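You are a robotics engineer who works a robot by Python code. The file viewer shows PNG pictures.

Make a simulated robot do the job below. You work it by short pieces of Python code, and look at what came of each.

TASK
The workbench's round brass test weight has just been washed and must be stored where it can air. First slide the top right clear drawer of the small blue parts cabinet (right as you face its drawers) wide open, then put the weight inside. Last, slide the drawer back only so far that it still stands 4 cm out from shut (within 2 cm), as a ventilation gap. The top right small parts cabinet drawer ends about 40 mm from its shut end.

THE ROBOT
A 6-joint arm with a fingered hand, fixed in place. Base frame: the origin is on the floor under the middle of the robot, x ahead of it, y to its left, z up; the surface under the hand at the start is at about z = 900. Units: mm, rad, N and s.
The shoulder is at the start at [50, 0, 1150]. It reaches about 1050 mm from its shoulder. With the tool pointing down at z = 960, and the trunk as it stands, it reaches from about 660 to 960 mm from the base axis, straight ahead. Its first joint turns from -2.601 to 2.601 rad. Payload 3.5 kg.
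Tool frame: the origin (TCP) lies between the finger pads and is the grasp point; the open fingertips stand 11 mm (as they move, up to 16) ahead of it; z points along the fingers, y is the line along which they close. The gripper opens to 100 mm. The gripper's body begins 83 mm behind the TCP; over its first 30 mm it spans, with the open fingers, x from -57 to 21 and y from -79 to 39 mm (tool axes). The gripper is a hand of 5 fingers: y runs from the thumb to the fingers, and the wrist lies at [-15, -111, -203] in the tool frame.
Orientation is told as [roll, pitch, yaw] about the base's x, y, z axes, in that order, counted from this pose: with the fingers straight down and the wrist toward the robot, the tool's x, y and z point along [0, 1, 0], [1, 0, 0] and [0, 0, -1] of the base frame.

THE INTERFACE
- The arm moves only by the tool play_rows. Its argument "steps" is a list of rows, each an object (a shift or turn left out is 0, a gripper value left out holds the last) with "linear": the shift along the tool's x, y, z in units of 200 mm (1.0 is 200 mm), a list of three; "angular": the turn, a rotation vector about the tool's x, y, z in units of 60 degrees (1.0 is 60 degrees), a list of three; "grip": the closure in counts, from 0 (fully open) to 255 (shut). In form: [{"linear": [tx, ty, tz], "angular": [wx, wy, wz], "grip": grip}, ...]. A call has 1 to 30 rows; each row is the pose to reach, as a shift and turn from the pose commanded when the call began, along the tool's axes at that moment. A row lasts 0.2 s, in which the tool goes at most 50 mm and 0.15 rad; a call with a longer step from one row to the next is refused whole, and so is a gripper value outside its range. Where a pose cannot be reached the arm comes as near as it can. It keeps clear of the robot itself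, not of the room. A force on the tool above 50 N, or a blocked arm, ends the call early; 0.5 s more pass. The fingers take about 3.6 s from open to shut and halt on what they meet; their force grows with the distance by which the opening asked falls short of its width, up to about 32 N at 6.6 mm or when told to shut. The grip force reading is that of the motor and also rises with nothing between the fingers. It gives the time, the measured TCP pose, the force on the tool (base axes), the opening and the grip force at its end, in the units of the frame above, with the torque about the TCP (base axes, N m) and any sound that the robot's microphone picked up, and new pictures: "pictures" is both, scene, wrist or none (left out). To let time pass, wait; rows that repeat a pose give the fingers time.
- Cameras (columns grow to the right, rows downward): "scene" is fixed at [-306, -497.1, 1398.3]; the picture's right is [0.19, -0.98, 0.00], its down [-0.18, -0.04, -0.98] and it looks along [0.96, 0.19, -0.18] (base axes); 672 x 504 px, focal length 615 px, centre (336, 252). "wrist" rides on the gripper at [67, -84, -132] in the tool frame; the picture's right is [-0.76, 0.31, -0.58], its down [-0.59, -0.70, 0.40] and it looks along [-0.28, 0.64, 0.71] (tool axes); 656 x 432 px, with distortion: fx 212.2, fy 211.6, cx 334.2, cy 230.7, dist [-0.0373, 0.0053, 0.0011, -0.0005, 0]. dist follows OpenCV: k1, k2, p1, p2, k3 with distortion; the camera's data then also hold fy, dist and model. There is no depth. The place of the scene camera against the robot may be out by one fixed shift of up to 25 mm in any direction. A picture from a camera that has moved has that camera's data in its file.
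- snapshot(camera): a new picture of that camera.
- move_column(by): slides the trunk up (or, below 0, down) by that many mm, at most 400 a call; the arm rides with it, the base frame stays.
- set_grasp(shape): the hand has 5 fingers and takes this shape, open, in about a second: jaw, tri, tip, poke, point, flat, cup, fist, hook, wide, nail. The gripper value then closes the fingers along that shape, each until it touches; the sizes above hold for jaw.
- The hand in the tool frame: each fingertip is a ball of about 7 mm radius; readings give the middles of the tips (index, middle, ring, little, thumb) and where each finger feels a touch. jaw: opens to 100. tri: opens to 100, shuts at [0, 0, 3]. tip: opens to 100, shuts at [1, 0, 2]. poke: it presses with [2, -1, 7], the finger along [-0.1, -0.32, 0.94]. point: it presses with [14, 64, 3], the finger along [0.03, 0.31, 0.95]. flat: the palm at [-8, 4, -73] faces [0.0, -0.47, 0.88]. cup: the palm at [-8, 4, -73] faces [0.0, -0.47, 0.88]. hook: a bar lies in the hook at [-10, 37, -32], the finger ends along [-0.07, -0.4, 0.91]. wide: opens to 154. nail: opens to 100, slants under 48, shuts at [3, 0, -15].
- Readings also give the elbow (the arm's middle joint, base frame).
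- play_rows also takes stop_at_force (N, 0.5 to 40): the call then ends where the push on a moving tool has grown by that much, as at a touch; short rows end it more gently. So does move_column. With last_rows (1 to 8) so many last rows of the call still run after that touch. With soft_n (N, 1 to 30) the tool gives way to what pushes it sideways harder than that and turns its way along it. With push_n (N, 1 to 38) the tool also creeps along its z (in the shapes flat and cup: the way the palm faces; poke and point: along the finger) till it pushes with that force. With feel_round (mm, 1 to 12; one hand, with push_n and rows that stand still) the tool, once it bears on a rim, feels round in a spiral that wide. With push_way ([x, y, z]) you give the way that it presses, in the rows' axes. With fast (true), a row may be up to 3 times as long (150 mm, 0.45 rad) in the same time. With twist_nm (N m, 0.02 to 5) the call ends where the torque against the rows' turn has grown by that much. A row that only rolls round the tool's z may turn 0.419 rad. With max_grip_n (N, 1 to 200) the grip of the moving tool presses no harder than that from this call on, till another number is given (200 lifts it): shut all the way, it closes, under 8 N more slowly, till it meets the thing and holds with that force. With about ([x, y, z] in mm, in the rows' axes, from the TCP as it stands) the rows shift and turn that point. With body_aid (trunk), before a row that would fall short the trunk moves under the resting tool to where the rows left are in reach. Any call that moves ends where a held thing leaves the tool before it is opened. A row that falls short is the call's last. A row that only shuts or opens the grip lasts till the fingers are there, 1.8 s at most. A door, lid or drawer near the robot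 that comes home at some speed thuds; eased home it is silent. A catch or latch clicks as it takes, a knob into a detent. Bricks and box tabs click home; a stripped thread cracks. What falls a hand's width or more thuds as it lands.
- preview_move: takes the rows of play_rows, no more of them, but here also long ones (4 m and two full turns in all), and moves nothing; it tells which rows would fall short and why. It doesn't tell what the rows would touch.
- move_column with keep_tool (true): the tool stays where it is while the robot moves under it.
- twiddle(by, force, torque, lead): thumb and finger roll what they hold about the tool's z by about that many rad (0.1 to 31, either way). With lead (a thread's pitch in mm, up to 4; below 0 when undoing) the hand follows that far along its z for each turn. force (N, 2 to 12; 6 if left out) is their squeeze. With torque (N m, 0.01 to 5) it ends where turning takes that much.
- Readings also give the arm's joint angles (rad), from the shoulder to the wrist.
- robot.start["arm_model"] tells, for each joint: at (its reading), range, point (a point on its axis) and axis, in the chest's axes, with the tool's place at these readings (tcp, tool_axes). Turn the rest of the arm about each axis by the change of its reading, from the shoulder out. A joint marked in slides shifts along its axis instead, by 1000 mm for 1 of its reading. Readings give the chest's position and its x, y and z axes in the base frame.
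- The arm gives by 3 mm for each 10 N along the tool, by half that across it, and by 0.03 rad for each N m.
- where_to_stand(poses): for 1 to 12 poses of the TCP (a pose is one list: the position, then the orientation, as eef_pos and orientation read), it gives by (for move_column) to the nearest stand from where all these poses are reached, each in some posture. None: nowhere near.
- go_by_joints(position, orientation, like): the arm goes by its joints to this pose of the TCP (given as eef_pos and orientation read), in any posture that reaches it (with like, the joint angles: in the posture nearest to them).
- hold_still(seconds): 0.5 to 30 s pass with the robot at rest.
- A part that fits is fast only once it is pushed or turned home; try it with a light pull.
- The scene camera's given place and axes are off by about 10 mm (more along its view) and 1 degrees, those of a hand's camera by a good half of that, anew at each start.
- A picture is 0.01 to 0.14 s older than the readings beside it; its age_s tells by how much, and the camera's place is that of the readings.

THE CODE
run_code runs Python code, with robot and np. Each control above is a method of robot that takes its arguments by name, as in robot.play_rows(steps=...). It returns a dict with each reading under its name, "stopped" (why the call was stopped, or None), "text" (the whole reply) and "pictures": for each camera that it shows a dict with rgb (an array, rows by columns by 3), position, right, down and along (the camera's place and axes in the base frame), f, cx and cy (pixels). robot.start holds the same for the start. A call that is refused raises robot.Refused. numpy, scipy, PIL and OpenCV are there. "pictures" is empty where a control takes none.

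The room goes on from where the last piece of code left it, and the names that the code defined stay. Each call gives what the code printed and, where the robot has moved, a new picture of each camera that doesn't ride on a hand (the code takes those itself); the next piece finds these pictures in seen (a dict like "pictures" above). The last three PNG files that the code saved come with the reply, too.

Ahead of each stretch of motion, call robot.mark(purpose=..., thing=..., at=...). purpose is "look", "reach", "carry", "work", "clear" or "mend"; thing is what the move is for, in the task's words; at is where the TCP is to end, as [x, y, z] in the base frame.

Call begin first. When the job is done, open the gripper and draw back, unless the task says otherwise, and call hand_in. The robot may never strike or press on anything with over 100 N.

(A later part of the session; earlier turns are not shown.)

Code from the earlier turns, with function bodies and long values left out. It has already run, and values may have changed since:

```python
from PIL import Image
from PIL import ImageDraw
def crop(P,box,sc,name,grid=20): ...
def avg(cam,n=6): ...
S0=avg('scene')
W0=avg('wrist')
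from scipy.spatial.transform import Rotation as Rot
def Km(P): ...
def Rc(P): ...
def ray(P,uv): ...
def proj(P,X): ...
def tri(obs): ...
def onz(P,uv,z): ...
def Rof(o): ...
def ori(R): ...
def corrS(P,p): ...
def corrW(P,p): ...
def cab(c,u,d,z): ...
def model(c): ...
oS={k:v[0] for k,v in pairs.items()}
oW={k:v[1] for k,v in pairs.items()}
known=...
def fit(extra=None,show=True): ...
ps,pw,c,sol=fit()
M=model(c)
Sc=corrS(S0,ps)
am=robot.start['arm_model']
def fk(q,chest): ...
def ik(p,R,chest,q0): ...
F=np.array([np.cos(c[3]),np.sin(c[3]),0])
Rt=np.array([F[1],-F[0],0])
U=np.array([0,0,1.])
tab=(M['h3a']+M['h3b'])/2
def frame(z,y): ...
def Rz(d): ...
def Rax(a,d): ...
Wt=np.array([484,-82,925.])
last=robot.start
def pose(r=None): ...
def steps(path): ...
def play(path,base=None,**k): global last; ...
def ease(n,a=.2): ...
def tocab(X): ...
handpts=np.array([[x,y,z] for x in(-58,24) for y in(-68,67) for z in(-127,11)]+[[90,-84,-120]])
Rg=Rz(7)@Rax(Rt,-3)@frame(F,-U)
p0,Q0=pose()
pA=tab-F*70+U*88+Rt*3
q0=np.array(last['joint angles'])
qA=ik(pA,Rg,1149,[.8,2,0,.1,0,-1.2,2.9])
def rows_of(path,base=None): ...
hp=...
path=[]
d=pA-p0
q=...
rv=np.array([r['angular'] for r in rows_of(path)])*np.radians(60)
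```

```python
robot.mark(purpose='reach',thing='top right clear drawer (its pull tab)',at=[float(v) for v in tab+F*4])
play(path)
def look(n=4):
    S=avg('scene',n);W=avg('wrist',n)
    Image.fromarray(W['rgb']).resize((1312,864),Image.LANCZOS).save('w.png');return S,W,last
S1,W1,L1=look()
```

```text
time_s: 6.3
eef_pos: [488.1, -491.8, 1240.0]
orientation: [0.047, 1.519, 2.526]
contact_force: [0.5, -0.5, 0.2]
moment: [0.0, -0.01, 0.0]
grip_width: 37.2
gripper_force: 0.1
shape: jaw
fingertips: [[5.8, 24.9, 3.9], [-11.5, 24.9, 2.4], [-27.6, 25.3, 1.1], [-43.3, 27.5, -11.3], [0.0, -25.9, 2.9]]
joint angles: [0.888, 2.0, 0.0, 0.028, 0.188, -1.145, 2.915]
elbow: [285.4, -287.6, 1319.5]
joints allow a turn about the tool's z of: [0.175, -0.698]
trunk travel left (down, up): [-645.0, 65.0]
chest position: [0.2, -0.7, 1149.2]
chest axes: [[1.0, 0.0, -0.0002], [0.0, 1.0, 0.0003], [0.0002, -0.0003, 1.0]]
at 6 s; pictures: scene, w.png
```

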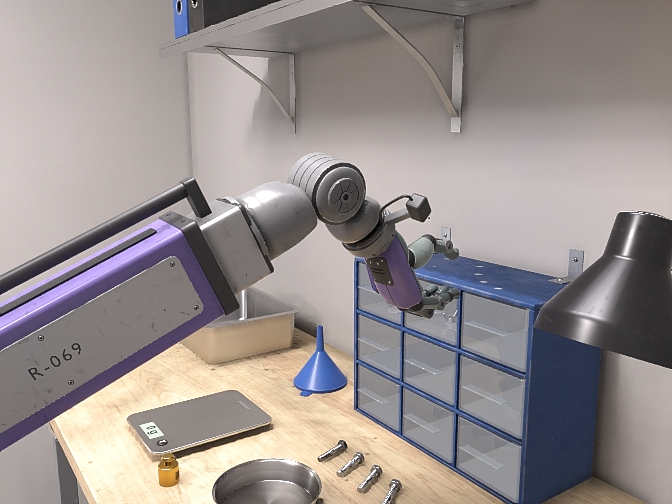

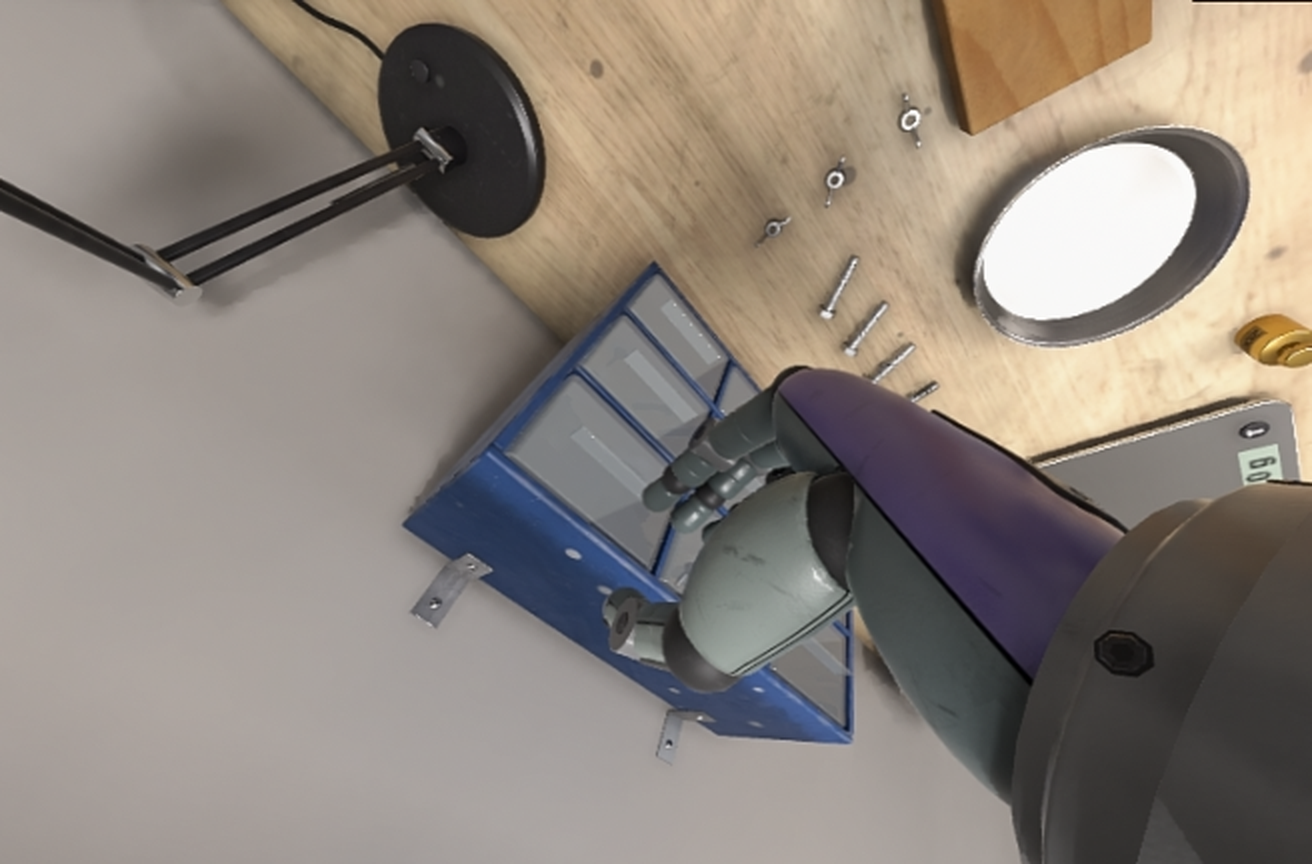

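```python
last=robot.move_column(by=-88);print(last['text'])
S2,W2,L2=look()
def overlay(P,Q,pts,box,sc,name,grid=10):
    crop(P,box,sc,name,grid);im=Image.open(name);d=ImageDraw.Draw(im)
    for k,X in pts.items():
        u,v=proj(Q,X)[0];x=(u-box[0]+.5)*sc;y=(v-box[1]+.5)*sc
        if 0<x<im.size[0] and 0<y<im.size[1]:
            d.ellipse([x-2,y-2,x+2,y+2],outline='lime');d.text((x+4,y),k,fill='lime')
    im.save(name)
def tipsof(L):
    p,R=pose(L);return p+np.array(L['fingertips'])@R.T
def tp(L):return {f'f{i}':x for i,x in enumerate(tipsof(L))}
overlay(W1,corrW(W1,pw),{**M,**tp(L1)},(190,120,440,390),4,'a.png',20)
overlay(W2,corrW(W2,pw),{**M,**tp(L2)},(190,160,400,400),5,'b.png',20)
```

```text
time_s: 8.0
eef_pos: [488.3, -491.1, 1151.0]
orientation: [0.067, 1.517, 2.549]
contact_force: [0.5, 0.2, -0.3]
moment: [0.03, 0.0, -0.04]
grip_width: 37.2
gripper_force: 0.0
shape: jaw
fingertips: [[5.8, 24.9, 3.9], [-11.5, 24.9, 2.4], [-27.6, 25.3, 1.1], [-43.3, 27.5, -11.3], [0.0, -25.9, 2.9]]
joint angles: [0.887, 1.997, 0.0, 0.028, 0.188, -1.143, 2.913]
elbow: [283.1, -287.7, 1230.6]
trunk travel left (down, up): [-557.0, 153.0]
chest position: [0.5, -0.0, 1062.6]
chest axes: [[1.0, 0.0, -0.0002], [0.0, 1.0, 0.0003], [0.0002, -0.0003, 1.0]]
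at 8 s; pictures: scene, w.png, a.png, b.png
```

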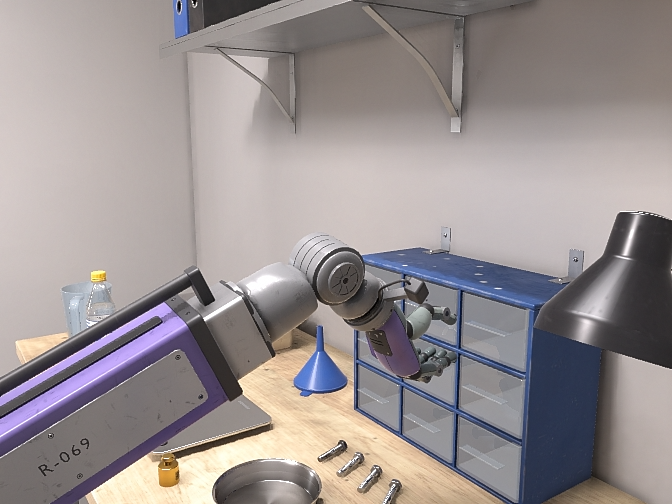

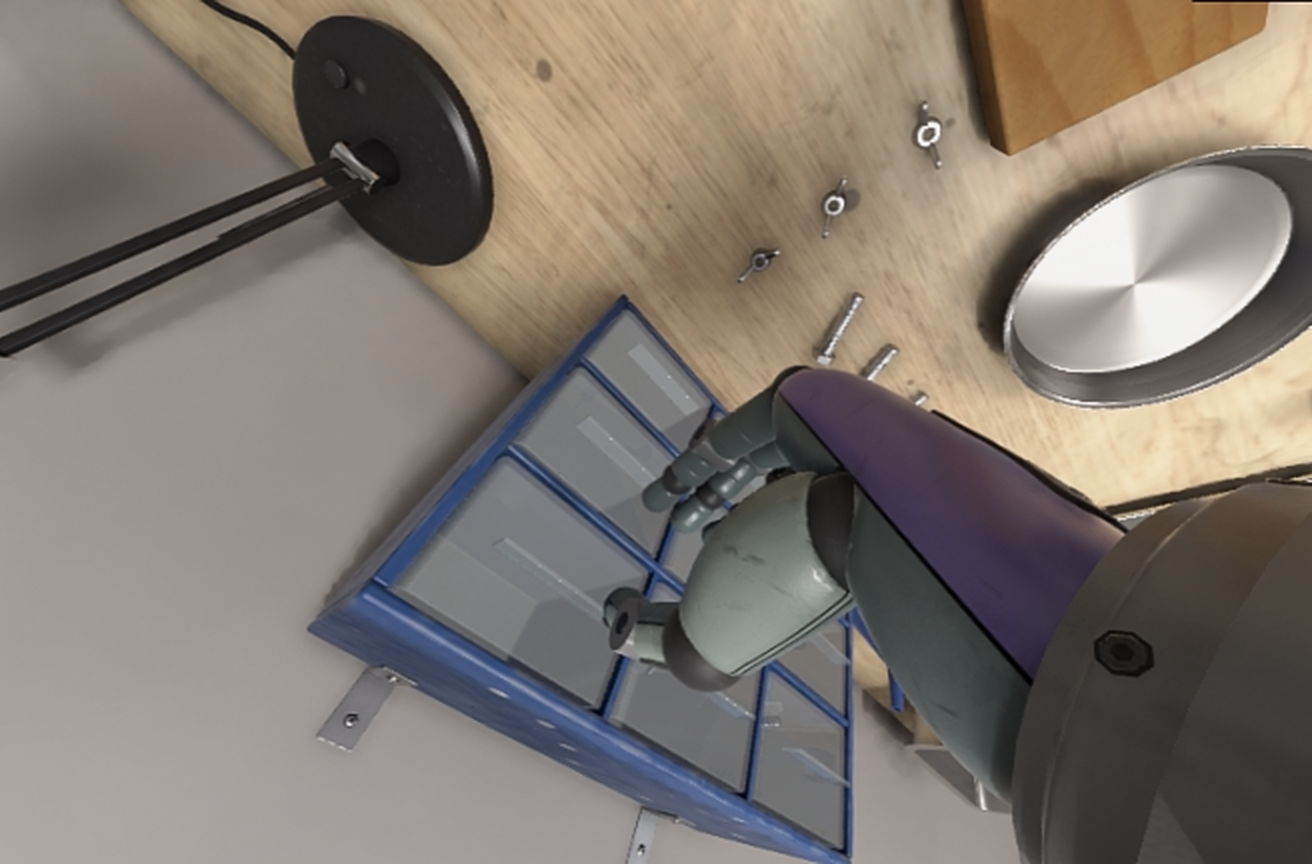

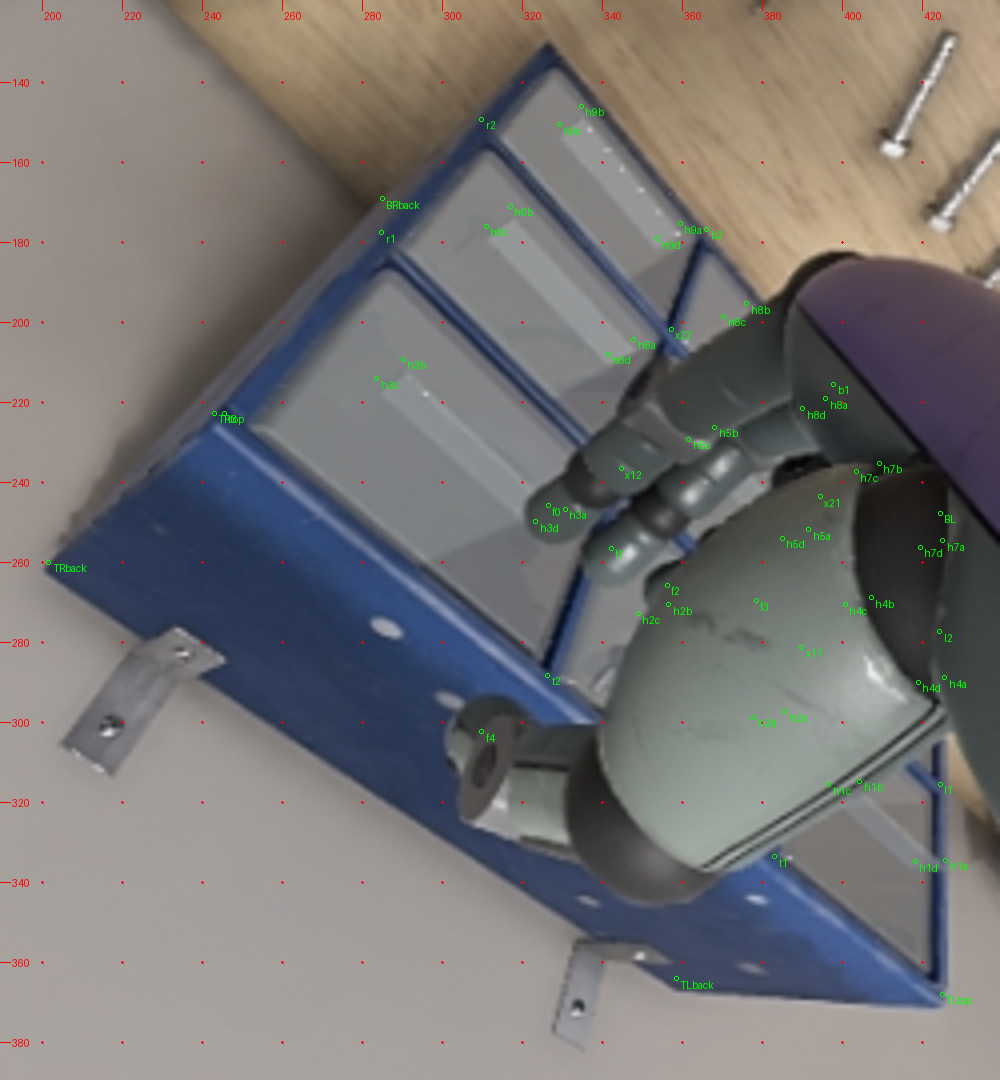

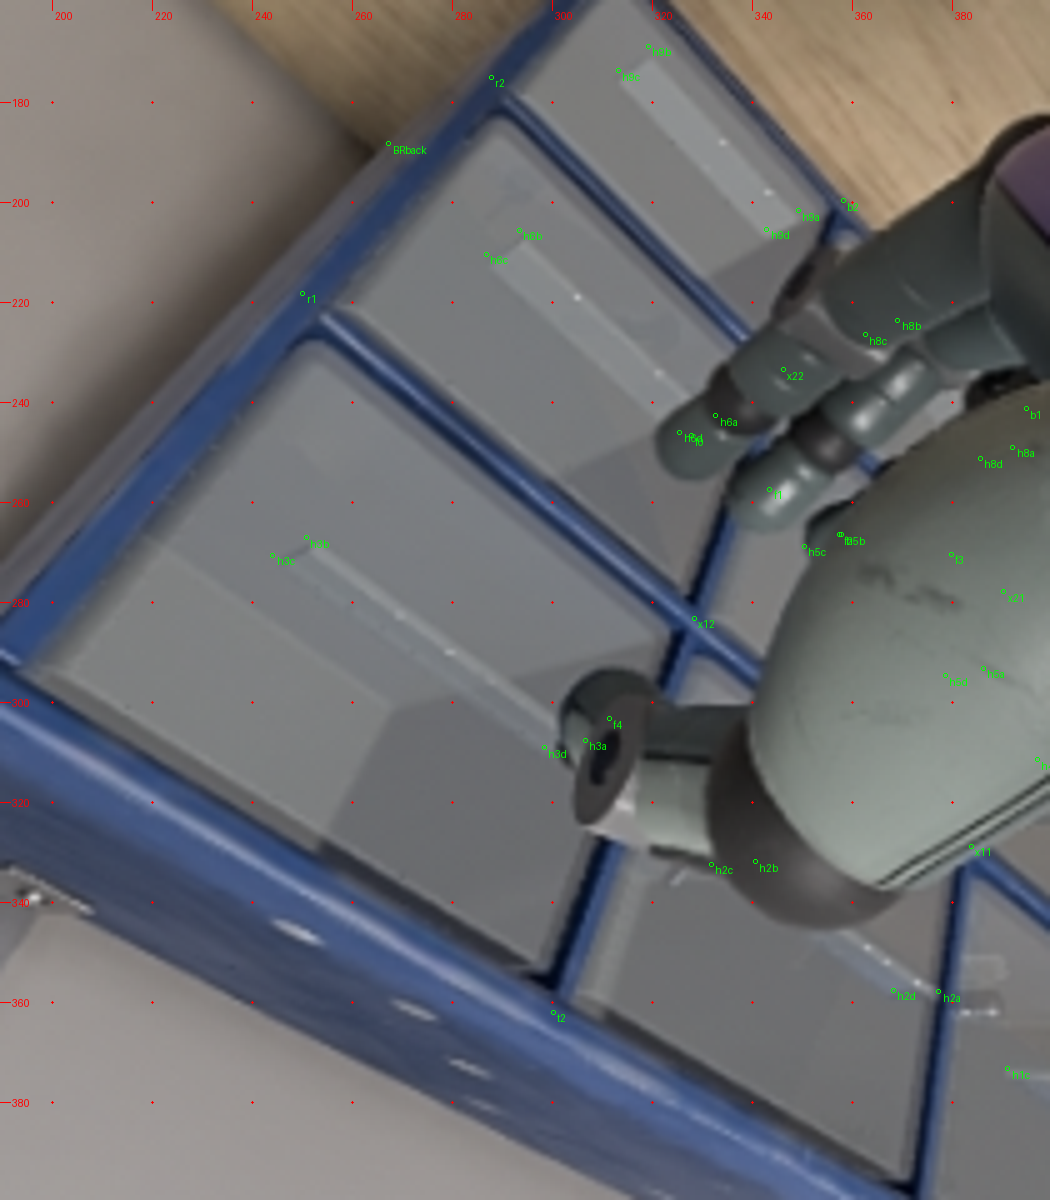

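```python
def px(box,sc,x,y):return (box[0]+x/sc-.5,box[1]+y/sc-.5)
a=lambda x,y:px((190,120),4,x,y);b=lambda x,y:px((190,160),5,x,y)
o1={'h3b':a(408,372),'h3c':a(380,393),'h6b':a(513,215),'h6c':a(489,235),'h6a':a(634,347),'h6d':a(609,364),'h9b':a(581,114),'h9c':a(560,132),'h9a':a(683,232),'h9d':a(659,248),'TRback':a(43,570),'TLback':a(676,990),'TLtop':a(945,1004),'spot3':a(386,627),'screw':a(183,654),'spot':a(757,899),'spot2':a(751,967),'t2':a(548,682),'TRtop':a(214,425)}
o2={'h3b':b(309,545),'h3c':b(279,563),'h6b':b(522,238),'h6c':b(491,263),'h9b':b(649,56),'h9c':b(620,80),'h9a':b(800,219),'h9d':b(768,239),'x12':b(692,629),'x11':b(970,855),'spot3':b(298,932),'screw':b(35,897),'t2':b(550,1008)}
views=[('S',S0,{k:v for k,v in oS.items() if k not in('r1','r2')}),('W',W0,{k:v for k,v in oW.items() if k not in('r1','r2')}),('W',W1,o1),('W',W2,o2)]
t2=tipsof(L2);t1=tipsof(L1)
known+= [('W',W2,t2[0],b(694,440),1),('W',W2,t2[1],b(768,493),1)]
ps,pw,c,sol=fit();M=model(c);print([M['h3'+k] for k in 'abcd'])
Sc=corrS(S0,ps);zt=c[2]-2*c[5]-2
for k in('h3b','h3c'):print(k,*tri([(Sc,oS[k]),(corrW(W0,pw),oW[k]),(corrW(W1,pw),o1[k]),(corrW(W2,pw),o2[k])]))
print('table',zt,'weight',onz(Sc,(168.5,481),zt))
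overlay(S2,Sc,{**M,**tp(L2)},(400,285,535,395),8,'a.png')
crop(W1,(600,140,656,200),14,'b.png',10)
crop(W2,(230,255,320,325),12,'c.png',10)
```

```text
S [-1.56  0.68 18.28] [0.21 0.18 0.03] W [ 4.22 -1.55 -1.71] [ 0.28  0.56 -0.92]
cab [ 598.61 -505.68 1096.58   -0.78  130.91   97.89   74.19   17.73   53.67  158.38   -2.72] -44.81566524299812 sd [1.05 0.46 1.22 0.   0.68 0.49 0.54 0.52 0.57 1.61 0.53]
rms 0.811186219009647 3.339957534156416
[array([ 566.04, -513.31, 1150.25]), array([ 513.75, -565.94, 1150.25]), array([ 524.39, -576.51, 1150.25]), array([ 576.69, -523.88, 1150.25])]
h3b [ 514.02 -565.69 1150.32] [0.3, 0.4, 1.2, 0.6]
h3c [ 525.13 -576.39 1150.25] [0.4, 0.6, 1.3, 0.6]
table 898.8054702232525 weight [483.53 -79.82 898.81]
at 8 s; pictures: a.png, b.png, c.png
```

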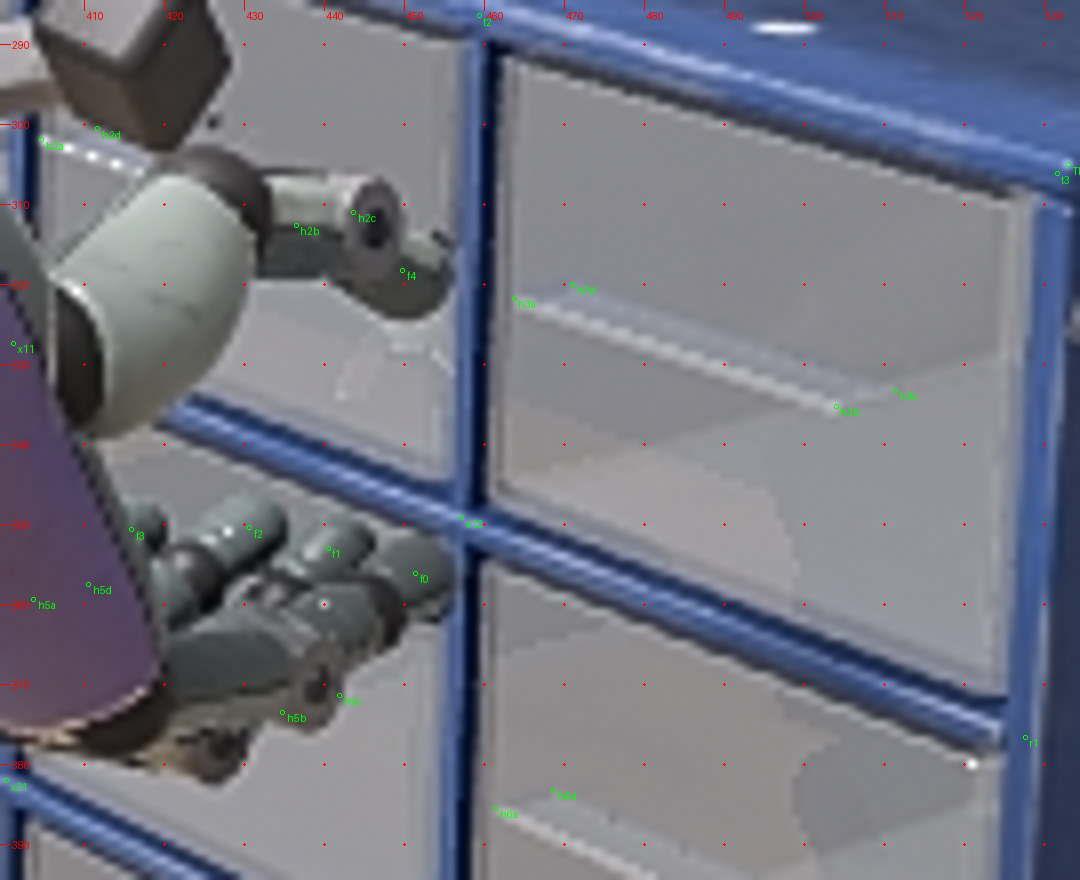

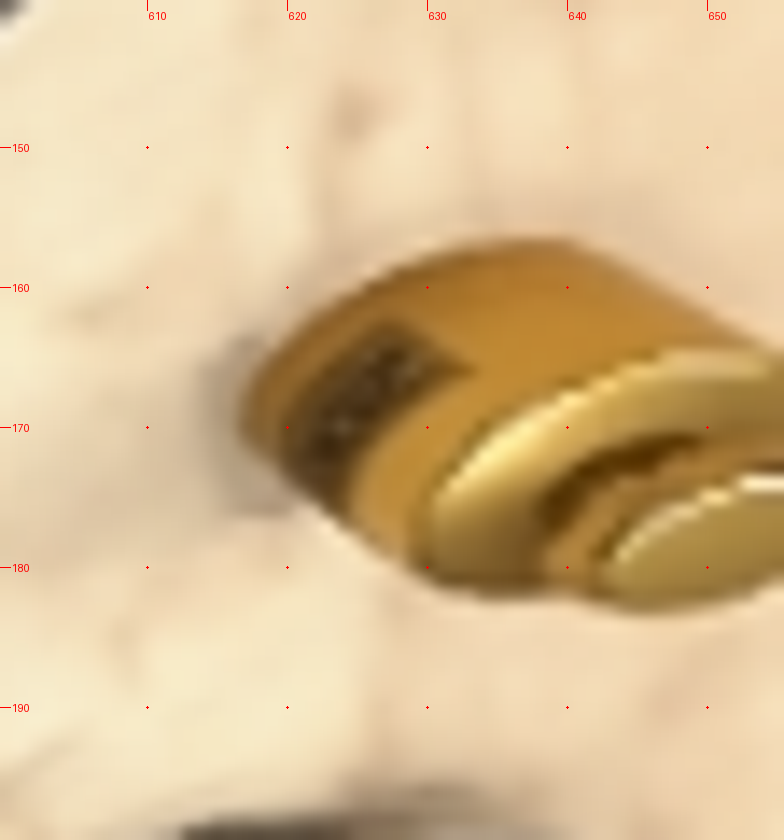

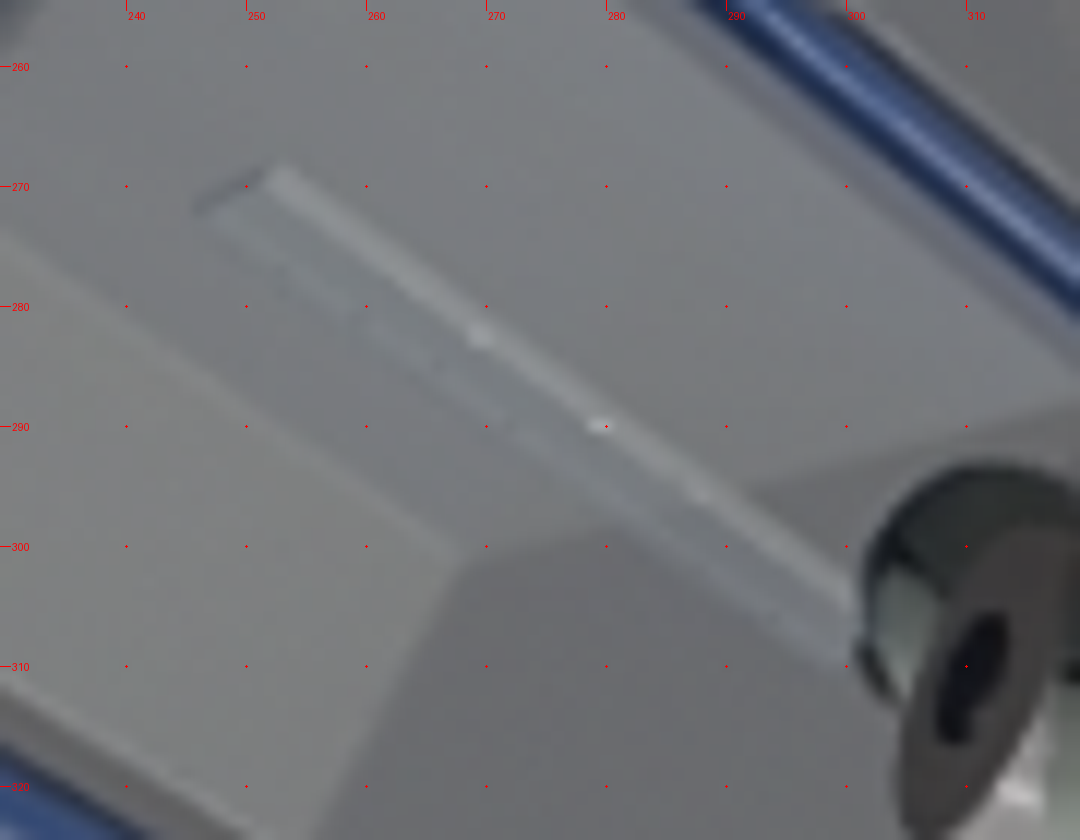

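```python
F=np.array([np.cos(c[3]),np.sin(c[3]),0]);Rt=np.array([F[1],-F[0],0]);tab=(M['h3a']+M['h3b'])/2
Rg=Rz(7)@Rax(Rt,-2)@frame(F,-U)
pG=tab+F*3+Rt*3
for dd in(0,-135,-160):print(ik(pG+F*dd,Rg,952,last['joint angles']))
robot.mark(purpose='reach',thing='top right clear drawer (its pull tab)',at=[float(v) for v in pG])
last=robot.move_column(by=-110,keep_tool=True);print(last['text'])
def line(p1,R1,n,g0=None,g1=None,start=None,a=.3):
    p0,Q0=start or pose();v=Rot.from_matrix(Q0.T@R1).as_rotvec()
    return [(p0+(p1-p0)*s,Q0@Rot.from_rotvec(v*s).as_matrix(),None if g1 is None else g0+(g1-g0)*s) for s in ease(n,a)]
if not last['stopped']:
    path=line(pG-F*5,Rg,8,165,200,a=.15)+[(pG-F*k,Rg,200) for k in(3.5,2,1,0)]
    play(path,stop_at_force=3)
    print(tocab(pose()[0])-tocab(tab))
S3,W3,L3=look()
overlay(S3,Sc,tp(L3),(430,285,545,385),8,'a.png')
overlay(W3,corrW(W3,pw),{**M,**tp(L3)},(250,220,370,340),8,'b.png')
```

```text
[ 0.88  2.1   0.    0.14  0.18 -1.23  2.95]
[ 0.91  2.24  0.    0.03  0.19 -1.37  2.94]
[ 0.91  2.27  0.    0.01  0.2  -1.4   2.94]
time_s: 10.2
eef_pos: [486.7, -490.8, 1152.5]
orientation: [0.062, 1.518, 2.542]
contact_force: [0.0, 0.9, -0.2]
moment: [0.01, -0.02, -0.01]
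grip_width: 37.2
gripper_force: 0.1
shape: jaw
fingertips: [[5.8, 24.9, 3.9], [-11.5, 24.9, 2.4], [-27.6, 25.3, 1.1], [-43.3, 27.5, -11.3], [0.0, -25.9, 2.9]]
joint angles: [0.888, 2.176, 0.0, 0.082, 0.178, -1.321, 2.946]
elbow: [289.0, -292.8, 1216.1]
trunk travel left (down, up): [-447.0, 263.0]
chest position: [0.1, 0.4, 953.8]
chest axes: [[1.0, 0.0, -0.0001], [0.0, 1.0, 0.0003], [0.0001, -0.0003, 1.0]]
time_s: 14.4
eef_pos: [539.4, -543.1, 1148.8]
orientation: [-0.123, 1.536, 2.361]
contact_force: [0.3, 0.1, 0.4]
moment: [0.0, 0.01, -0.01]
grip_width: 20.2
gripper_force: 0.0
shape: jaw
fingertips: [[5.7, 17.9, 3.2], [-10.6, 17.8, 4.2], [-28.2, 18.8, -0.1], [-42.2, 20.4, -10.6], [0.5, -19.2, 3.8]]
touch: [-, -, -, -, [3.3, -21.6, 12.9]]
joint angles: [0.876, 2.103, 0.0, 0.138, 0.182, -1.229, 2.946]
elbow: [334.3, -340.9, 1217.9]
joints allow a turn about the tool's z of: [0.175, -2.443]
trunk travel left (down, up): [-449.0, 261.0]
chest position: [0.2, 0.3, 953.9]
chest axes: [[1.0, 0.0, -0.0002], [0.0, 1.0, 0.0003], [0.0002, -0.0003, 1.0]]
stopped in row 12: the force on the tool changed by as much as was asked; the commanded pose now lies on the row's line, as far along as the tool got
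[ 2.82  2.1  -1.45]
at 14 s; pictures: scene, w.png, a.png, b.png
```

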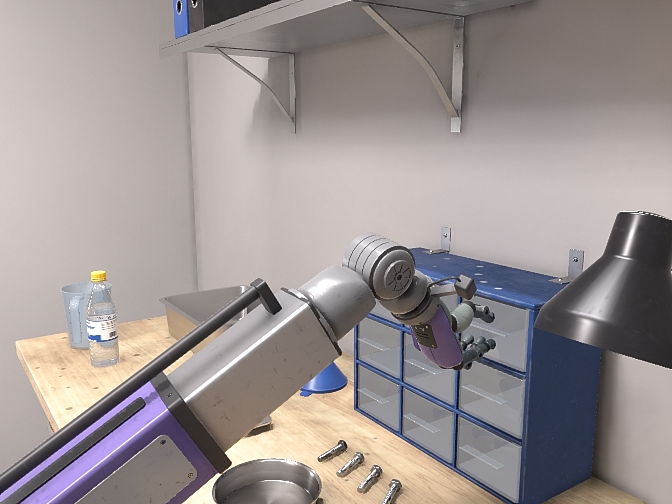

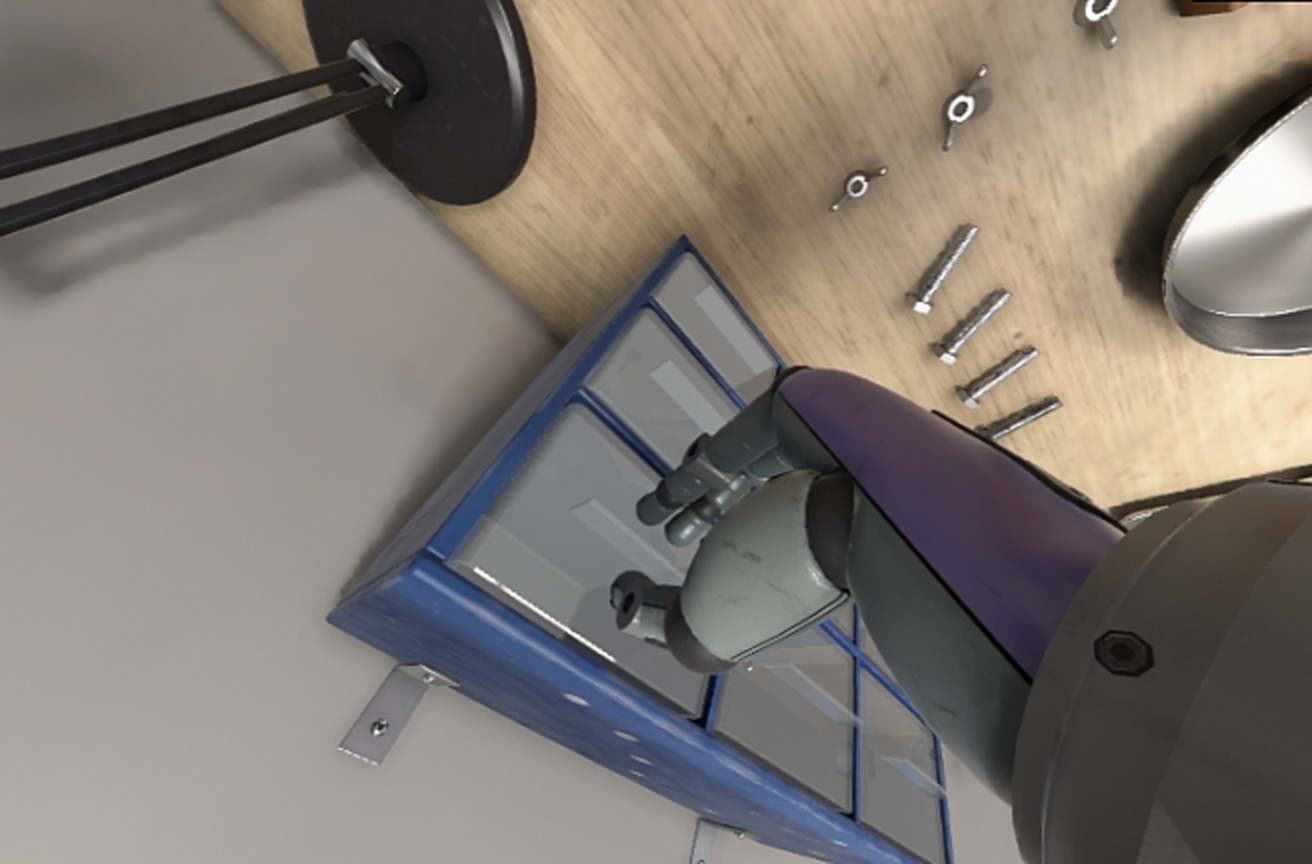

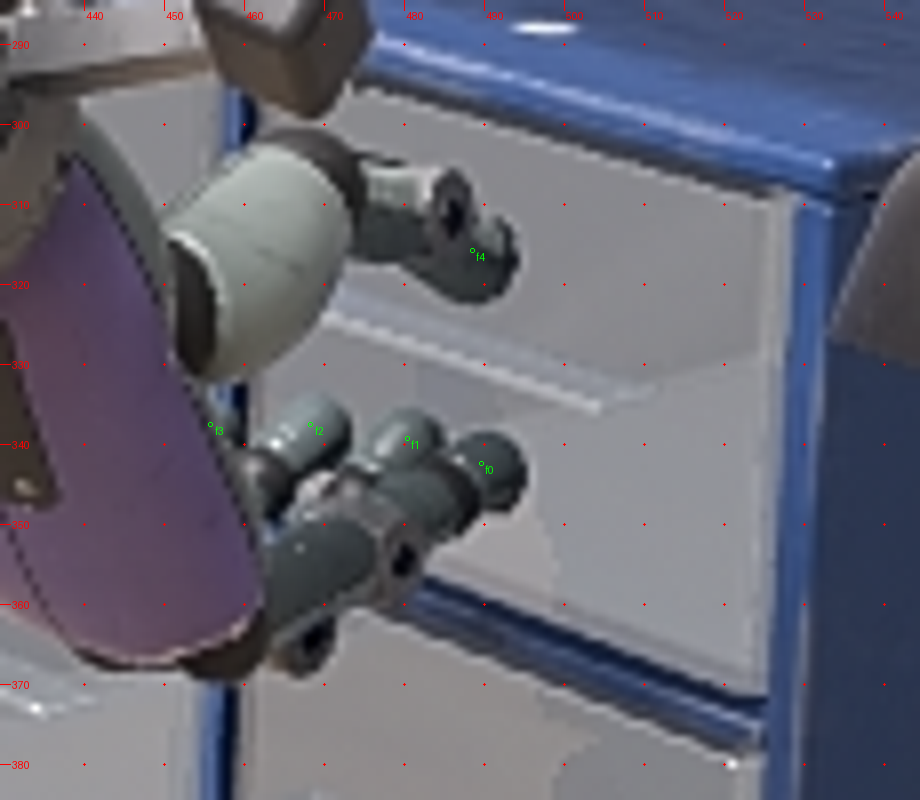

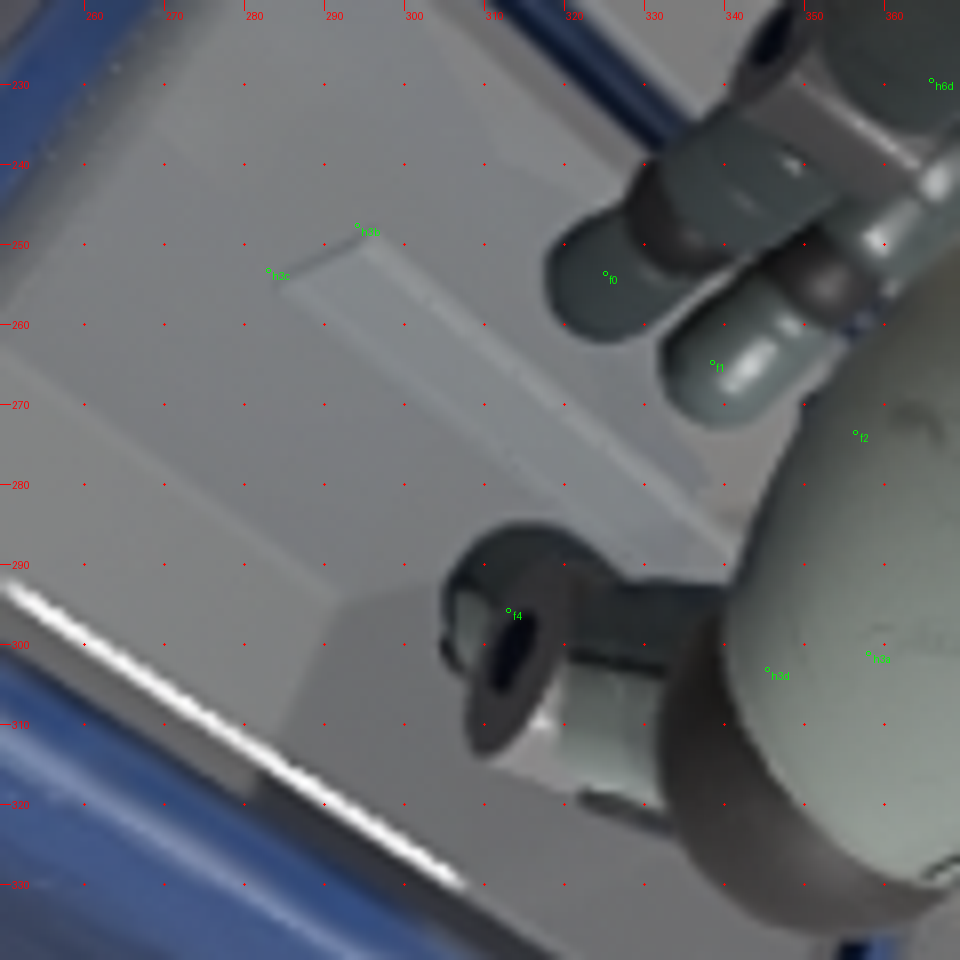

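```python
p,R=pose();pShutTouch=p.copy()
pp=p+U*1.0-F*.3
play([(pp,R,255)]*2,max_grip_n=25)
print(tocab(pose()[0])-tocab(tab))
S4,W4,L4=look()
overlay(S4,Sc,tp(L4),(430,285,545,385),8,'a.png')
```

```text
time_s: 16.1
eef_pos: [539.6, -543.0, 1151.1]
orientation: [-0.023, 1.533, 2.458]
contact_force: [-0.8, -0.9, -0.8]
moment: [-0.11, 0.08, 0.0]
grip_width: 0.2
gripper_force: 24.6
shape: jaw
fingertips: [[6.3, 4.6, 1.8], [-12.2, 6.0, 3.9], [-27.3, 6.3, 0.7], [-42.7, 2.8, -12.9], [-0.2, -6.0, 1.6]]
touch: [[5.9, 1.1, 1.1], [-12.2, 0.9, 3.5], [-28.4, 1.2, 1.0], -, [0.1, -2.1, 2.8]]
joint angles: [0.874, 2.107, 0.0, 0.138, 0.178, -1.234, 2.946]
elbow: [337.1, -341.7, 1219.1]
joints allow a turn about the tool's z of: [0.175, -2.443]
trunk travel left (down, up): [-449.0, 261.0]
chest position: [0.4, 0.0, 953.8]
chest axes: [[1.0, 0.0, -0.0004], [0.0, 1.0, 0.0006], [0.0004, -0.0006, 1.0]]
[2.61 2.17 0.85]
at 16 s; pictures: scene, w.png, a.png
```

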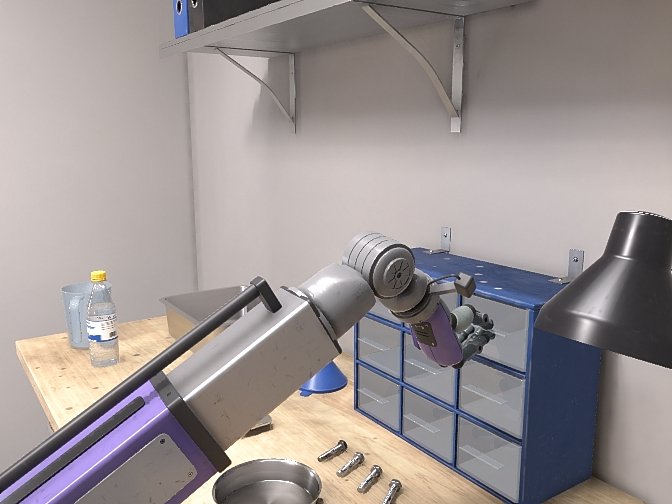

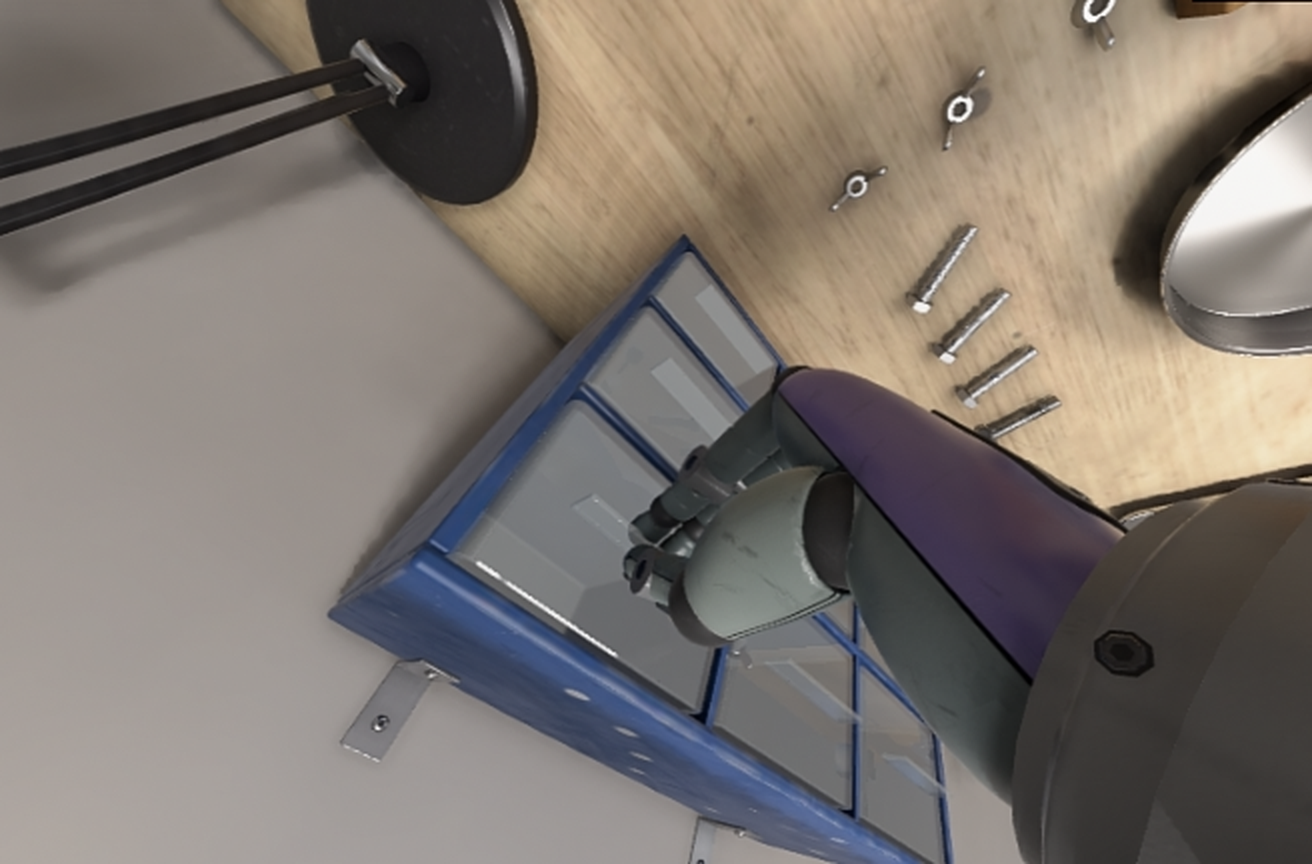

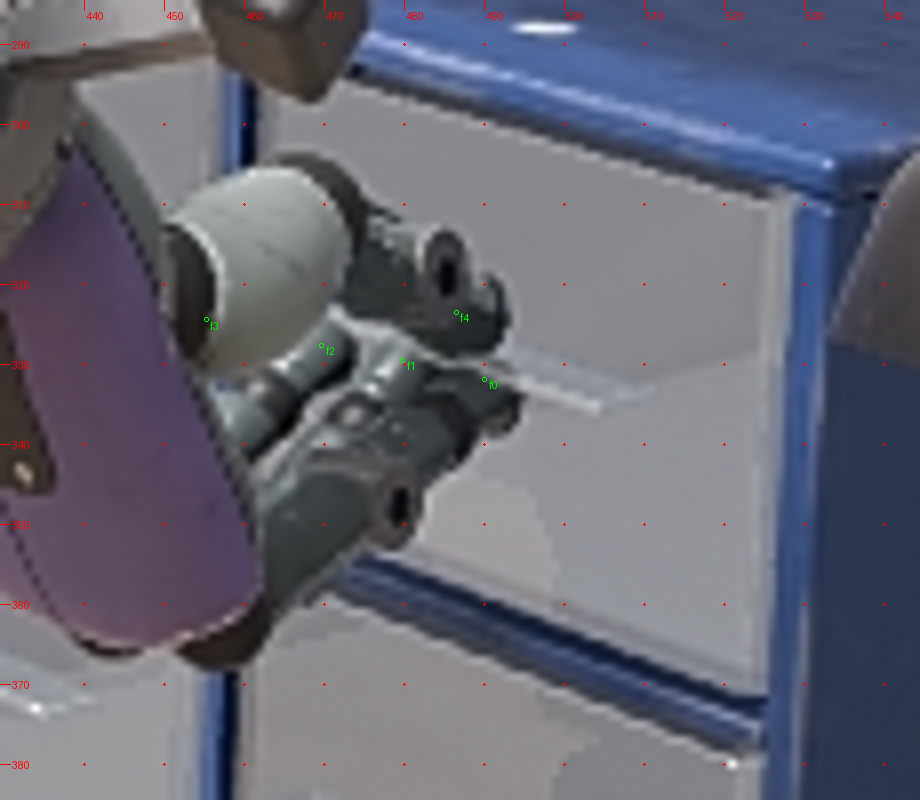

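```python
pGrip,RGrip=pose()
robot.mark(purpose='work',thing='top right clear drawer: slide wide open',at=[float(v) for v in pGrip-F*120])
play(line(pGrip-F*100,RGrip,22,a=.1),stop_at_force=9)
print(tocab(pose()[0])-tocab(pGrip))
S5,W5,L5=look()
overlay(S5,Sc,tp(L5),(380,270,560,410),6,'a.png')
```

```text
time_s: 21.1
eef_pos: [467.7, -472.4, 1150.0]
orientation: [0.005, 1.536, 2.486]
contact_force: [2.1, 2.3, 1.1]
moment: [-0.12, 0.05, 0.01]
grip_width: 0.2
gripper_force: 24.8
shape: jaw
fingertips: [[5.5, 5.4, 1.5], [-11.9, 4.7, 4.0], [-27.4, 3.9, 1.2], [-43.5, 2.0, -13.3], [-0.1, -7.5, 2.4]]
touch: [[5.5, 0.7, 0.7], [-11.8, 1.1, 4.8], [-27.8, 1.1, 1.6], -, [0.1, -2.1, 2.3]]
joint angles: [0.897, 2.197, 0.0, 0.056, 0.192, -1.326, 2.943]
elbow: [270.3, -273.7, 1207.4]
joints allow a turn about the tool's z of: [0.175, -1.047]
trunk travel left (down, up): [-449.0, 261.0]
chest position: [0.3, 0.7, 953.9]
chest axes: [[1.0, 0.0001, -0.0003], [-0.0001, 1.0, -0.0001], [0.0003, 0.0001, 1.0]]
[   0.6  -100.77   -1.1 ]
at 21 s; pictures: scene, w.png, a.png
```

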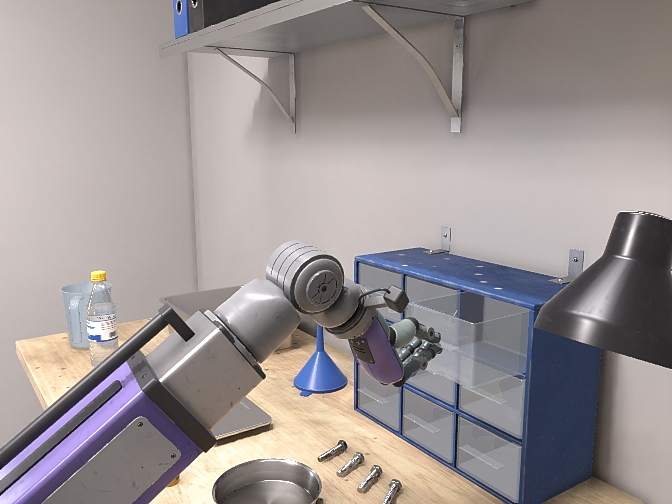

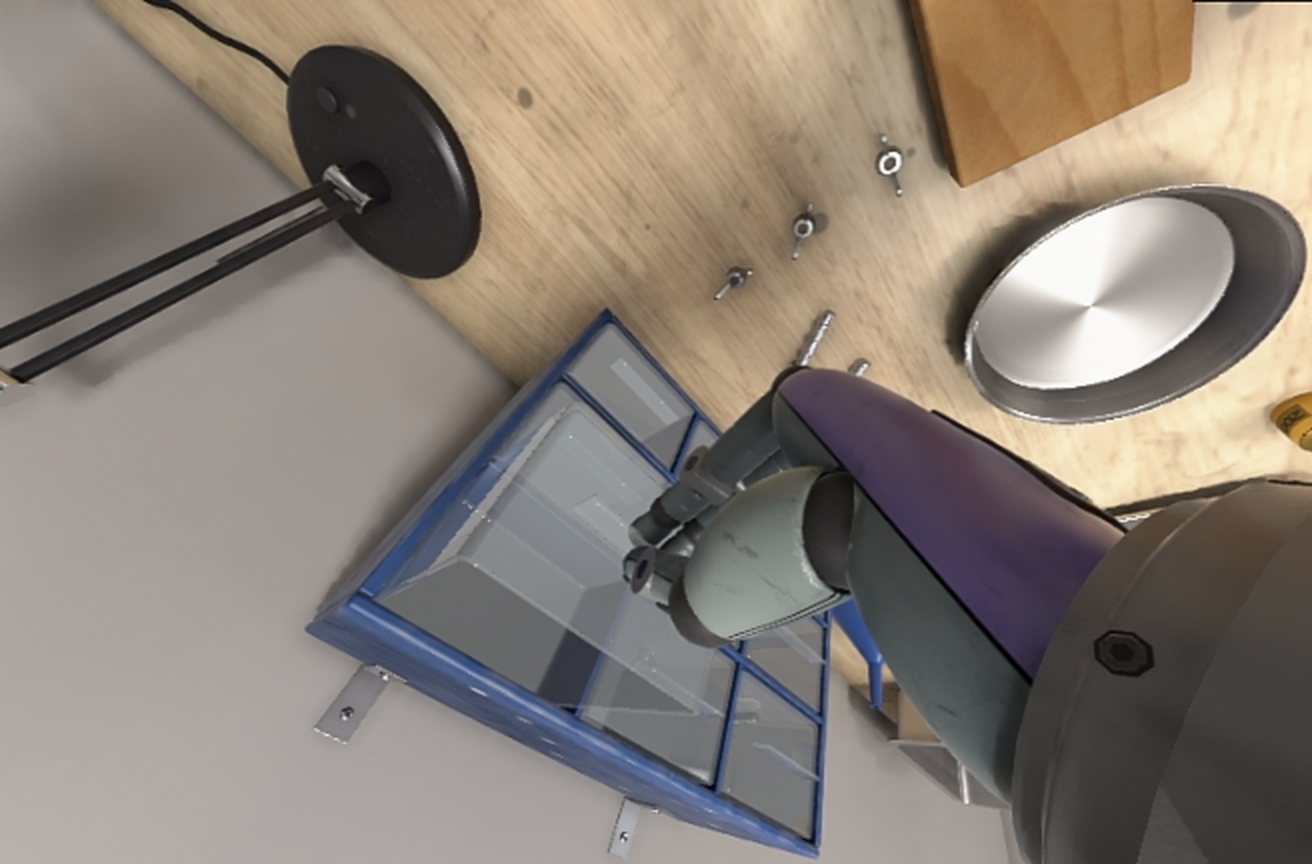

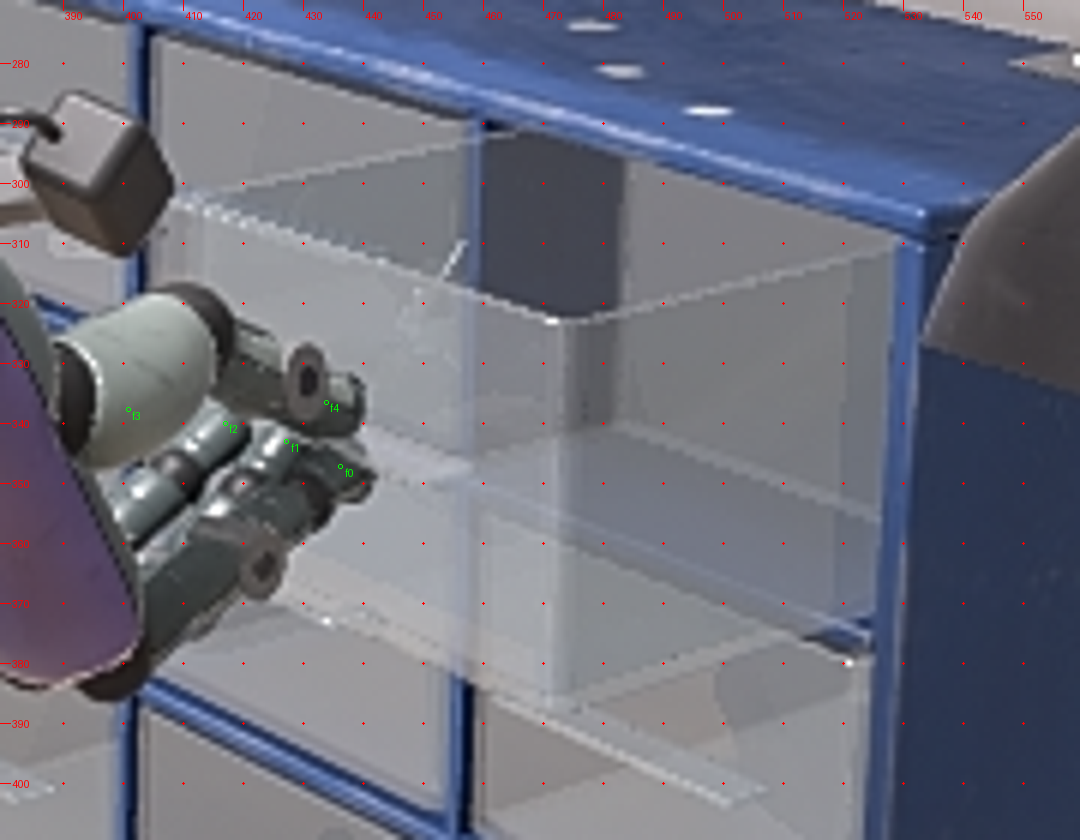

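```python
p,R=pose()
play([(p-F*k+Rt*.015*k,R) for k in np.linspace(2.5,25,10)],stop_at_force=5)
print(tocab(pose()[0])-tocab(pGrip), np.array(last['contact_force'])@np.array([Rt,F,U]).T)
S5,W5,L5=look()
overlay(S5,Sc,tp(L5),(360,270,560,410),6,'a.png')
```

```text
time_s: 23.4
eef_pos: [451.1, -455.1, 1151.0]
orientation: [0.008, 1.536, 2.495]
contact_force: [4.0, 2.9, 0.0]
moment: [-0.11, 0.09, 0.04]
grip_width: 0.2
gripper_force: 25.5
shape: jaw
fingertips: [[5.5, 5.4, 1.5], [-11.9, 4.7, 4.0], [-27.9, 5.9, 1.2], [-43.5, 2.0, -13.3], [-0.1, -7.5, 2.4]]
touch: [[5.4, 0.8, 1.3], [-11.6, 0.6, 4.0], [-28.2, 0.7, 1.3], -, [0.0, -2.0, 2.3]]
joint angles: [0.906, 2.229, 0.0, 0.035, 0.197, -1.356, 2.941]
elbow: [254.0, -261.3, 1210.0]
joints allow a turn about the tool's z of: [0.0, -0.698]
trunk travel left (down, up): [-449.0, 261.0]
chest position: [0.2, 0.4, 954.2]
chest axes: [[1.0, 0.0002, -0.0007], [-0.0002, 1.0, 0.0001], [0.0007, -0.0001, 1.0]]
[   0.02 -124.73   -0.1 ] [-4.88  0.79  0.  ]
at 23 s; pictures: scene, w.png, a.png
```

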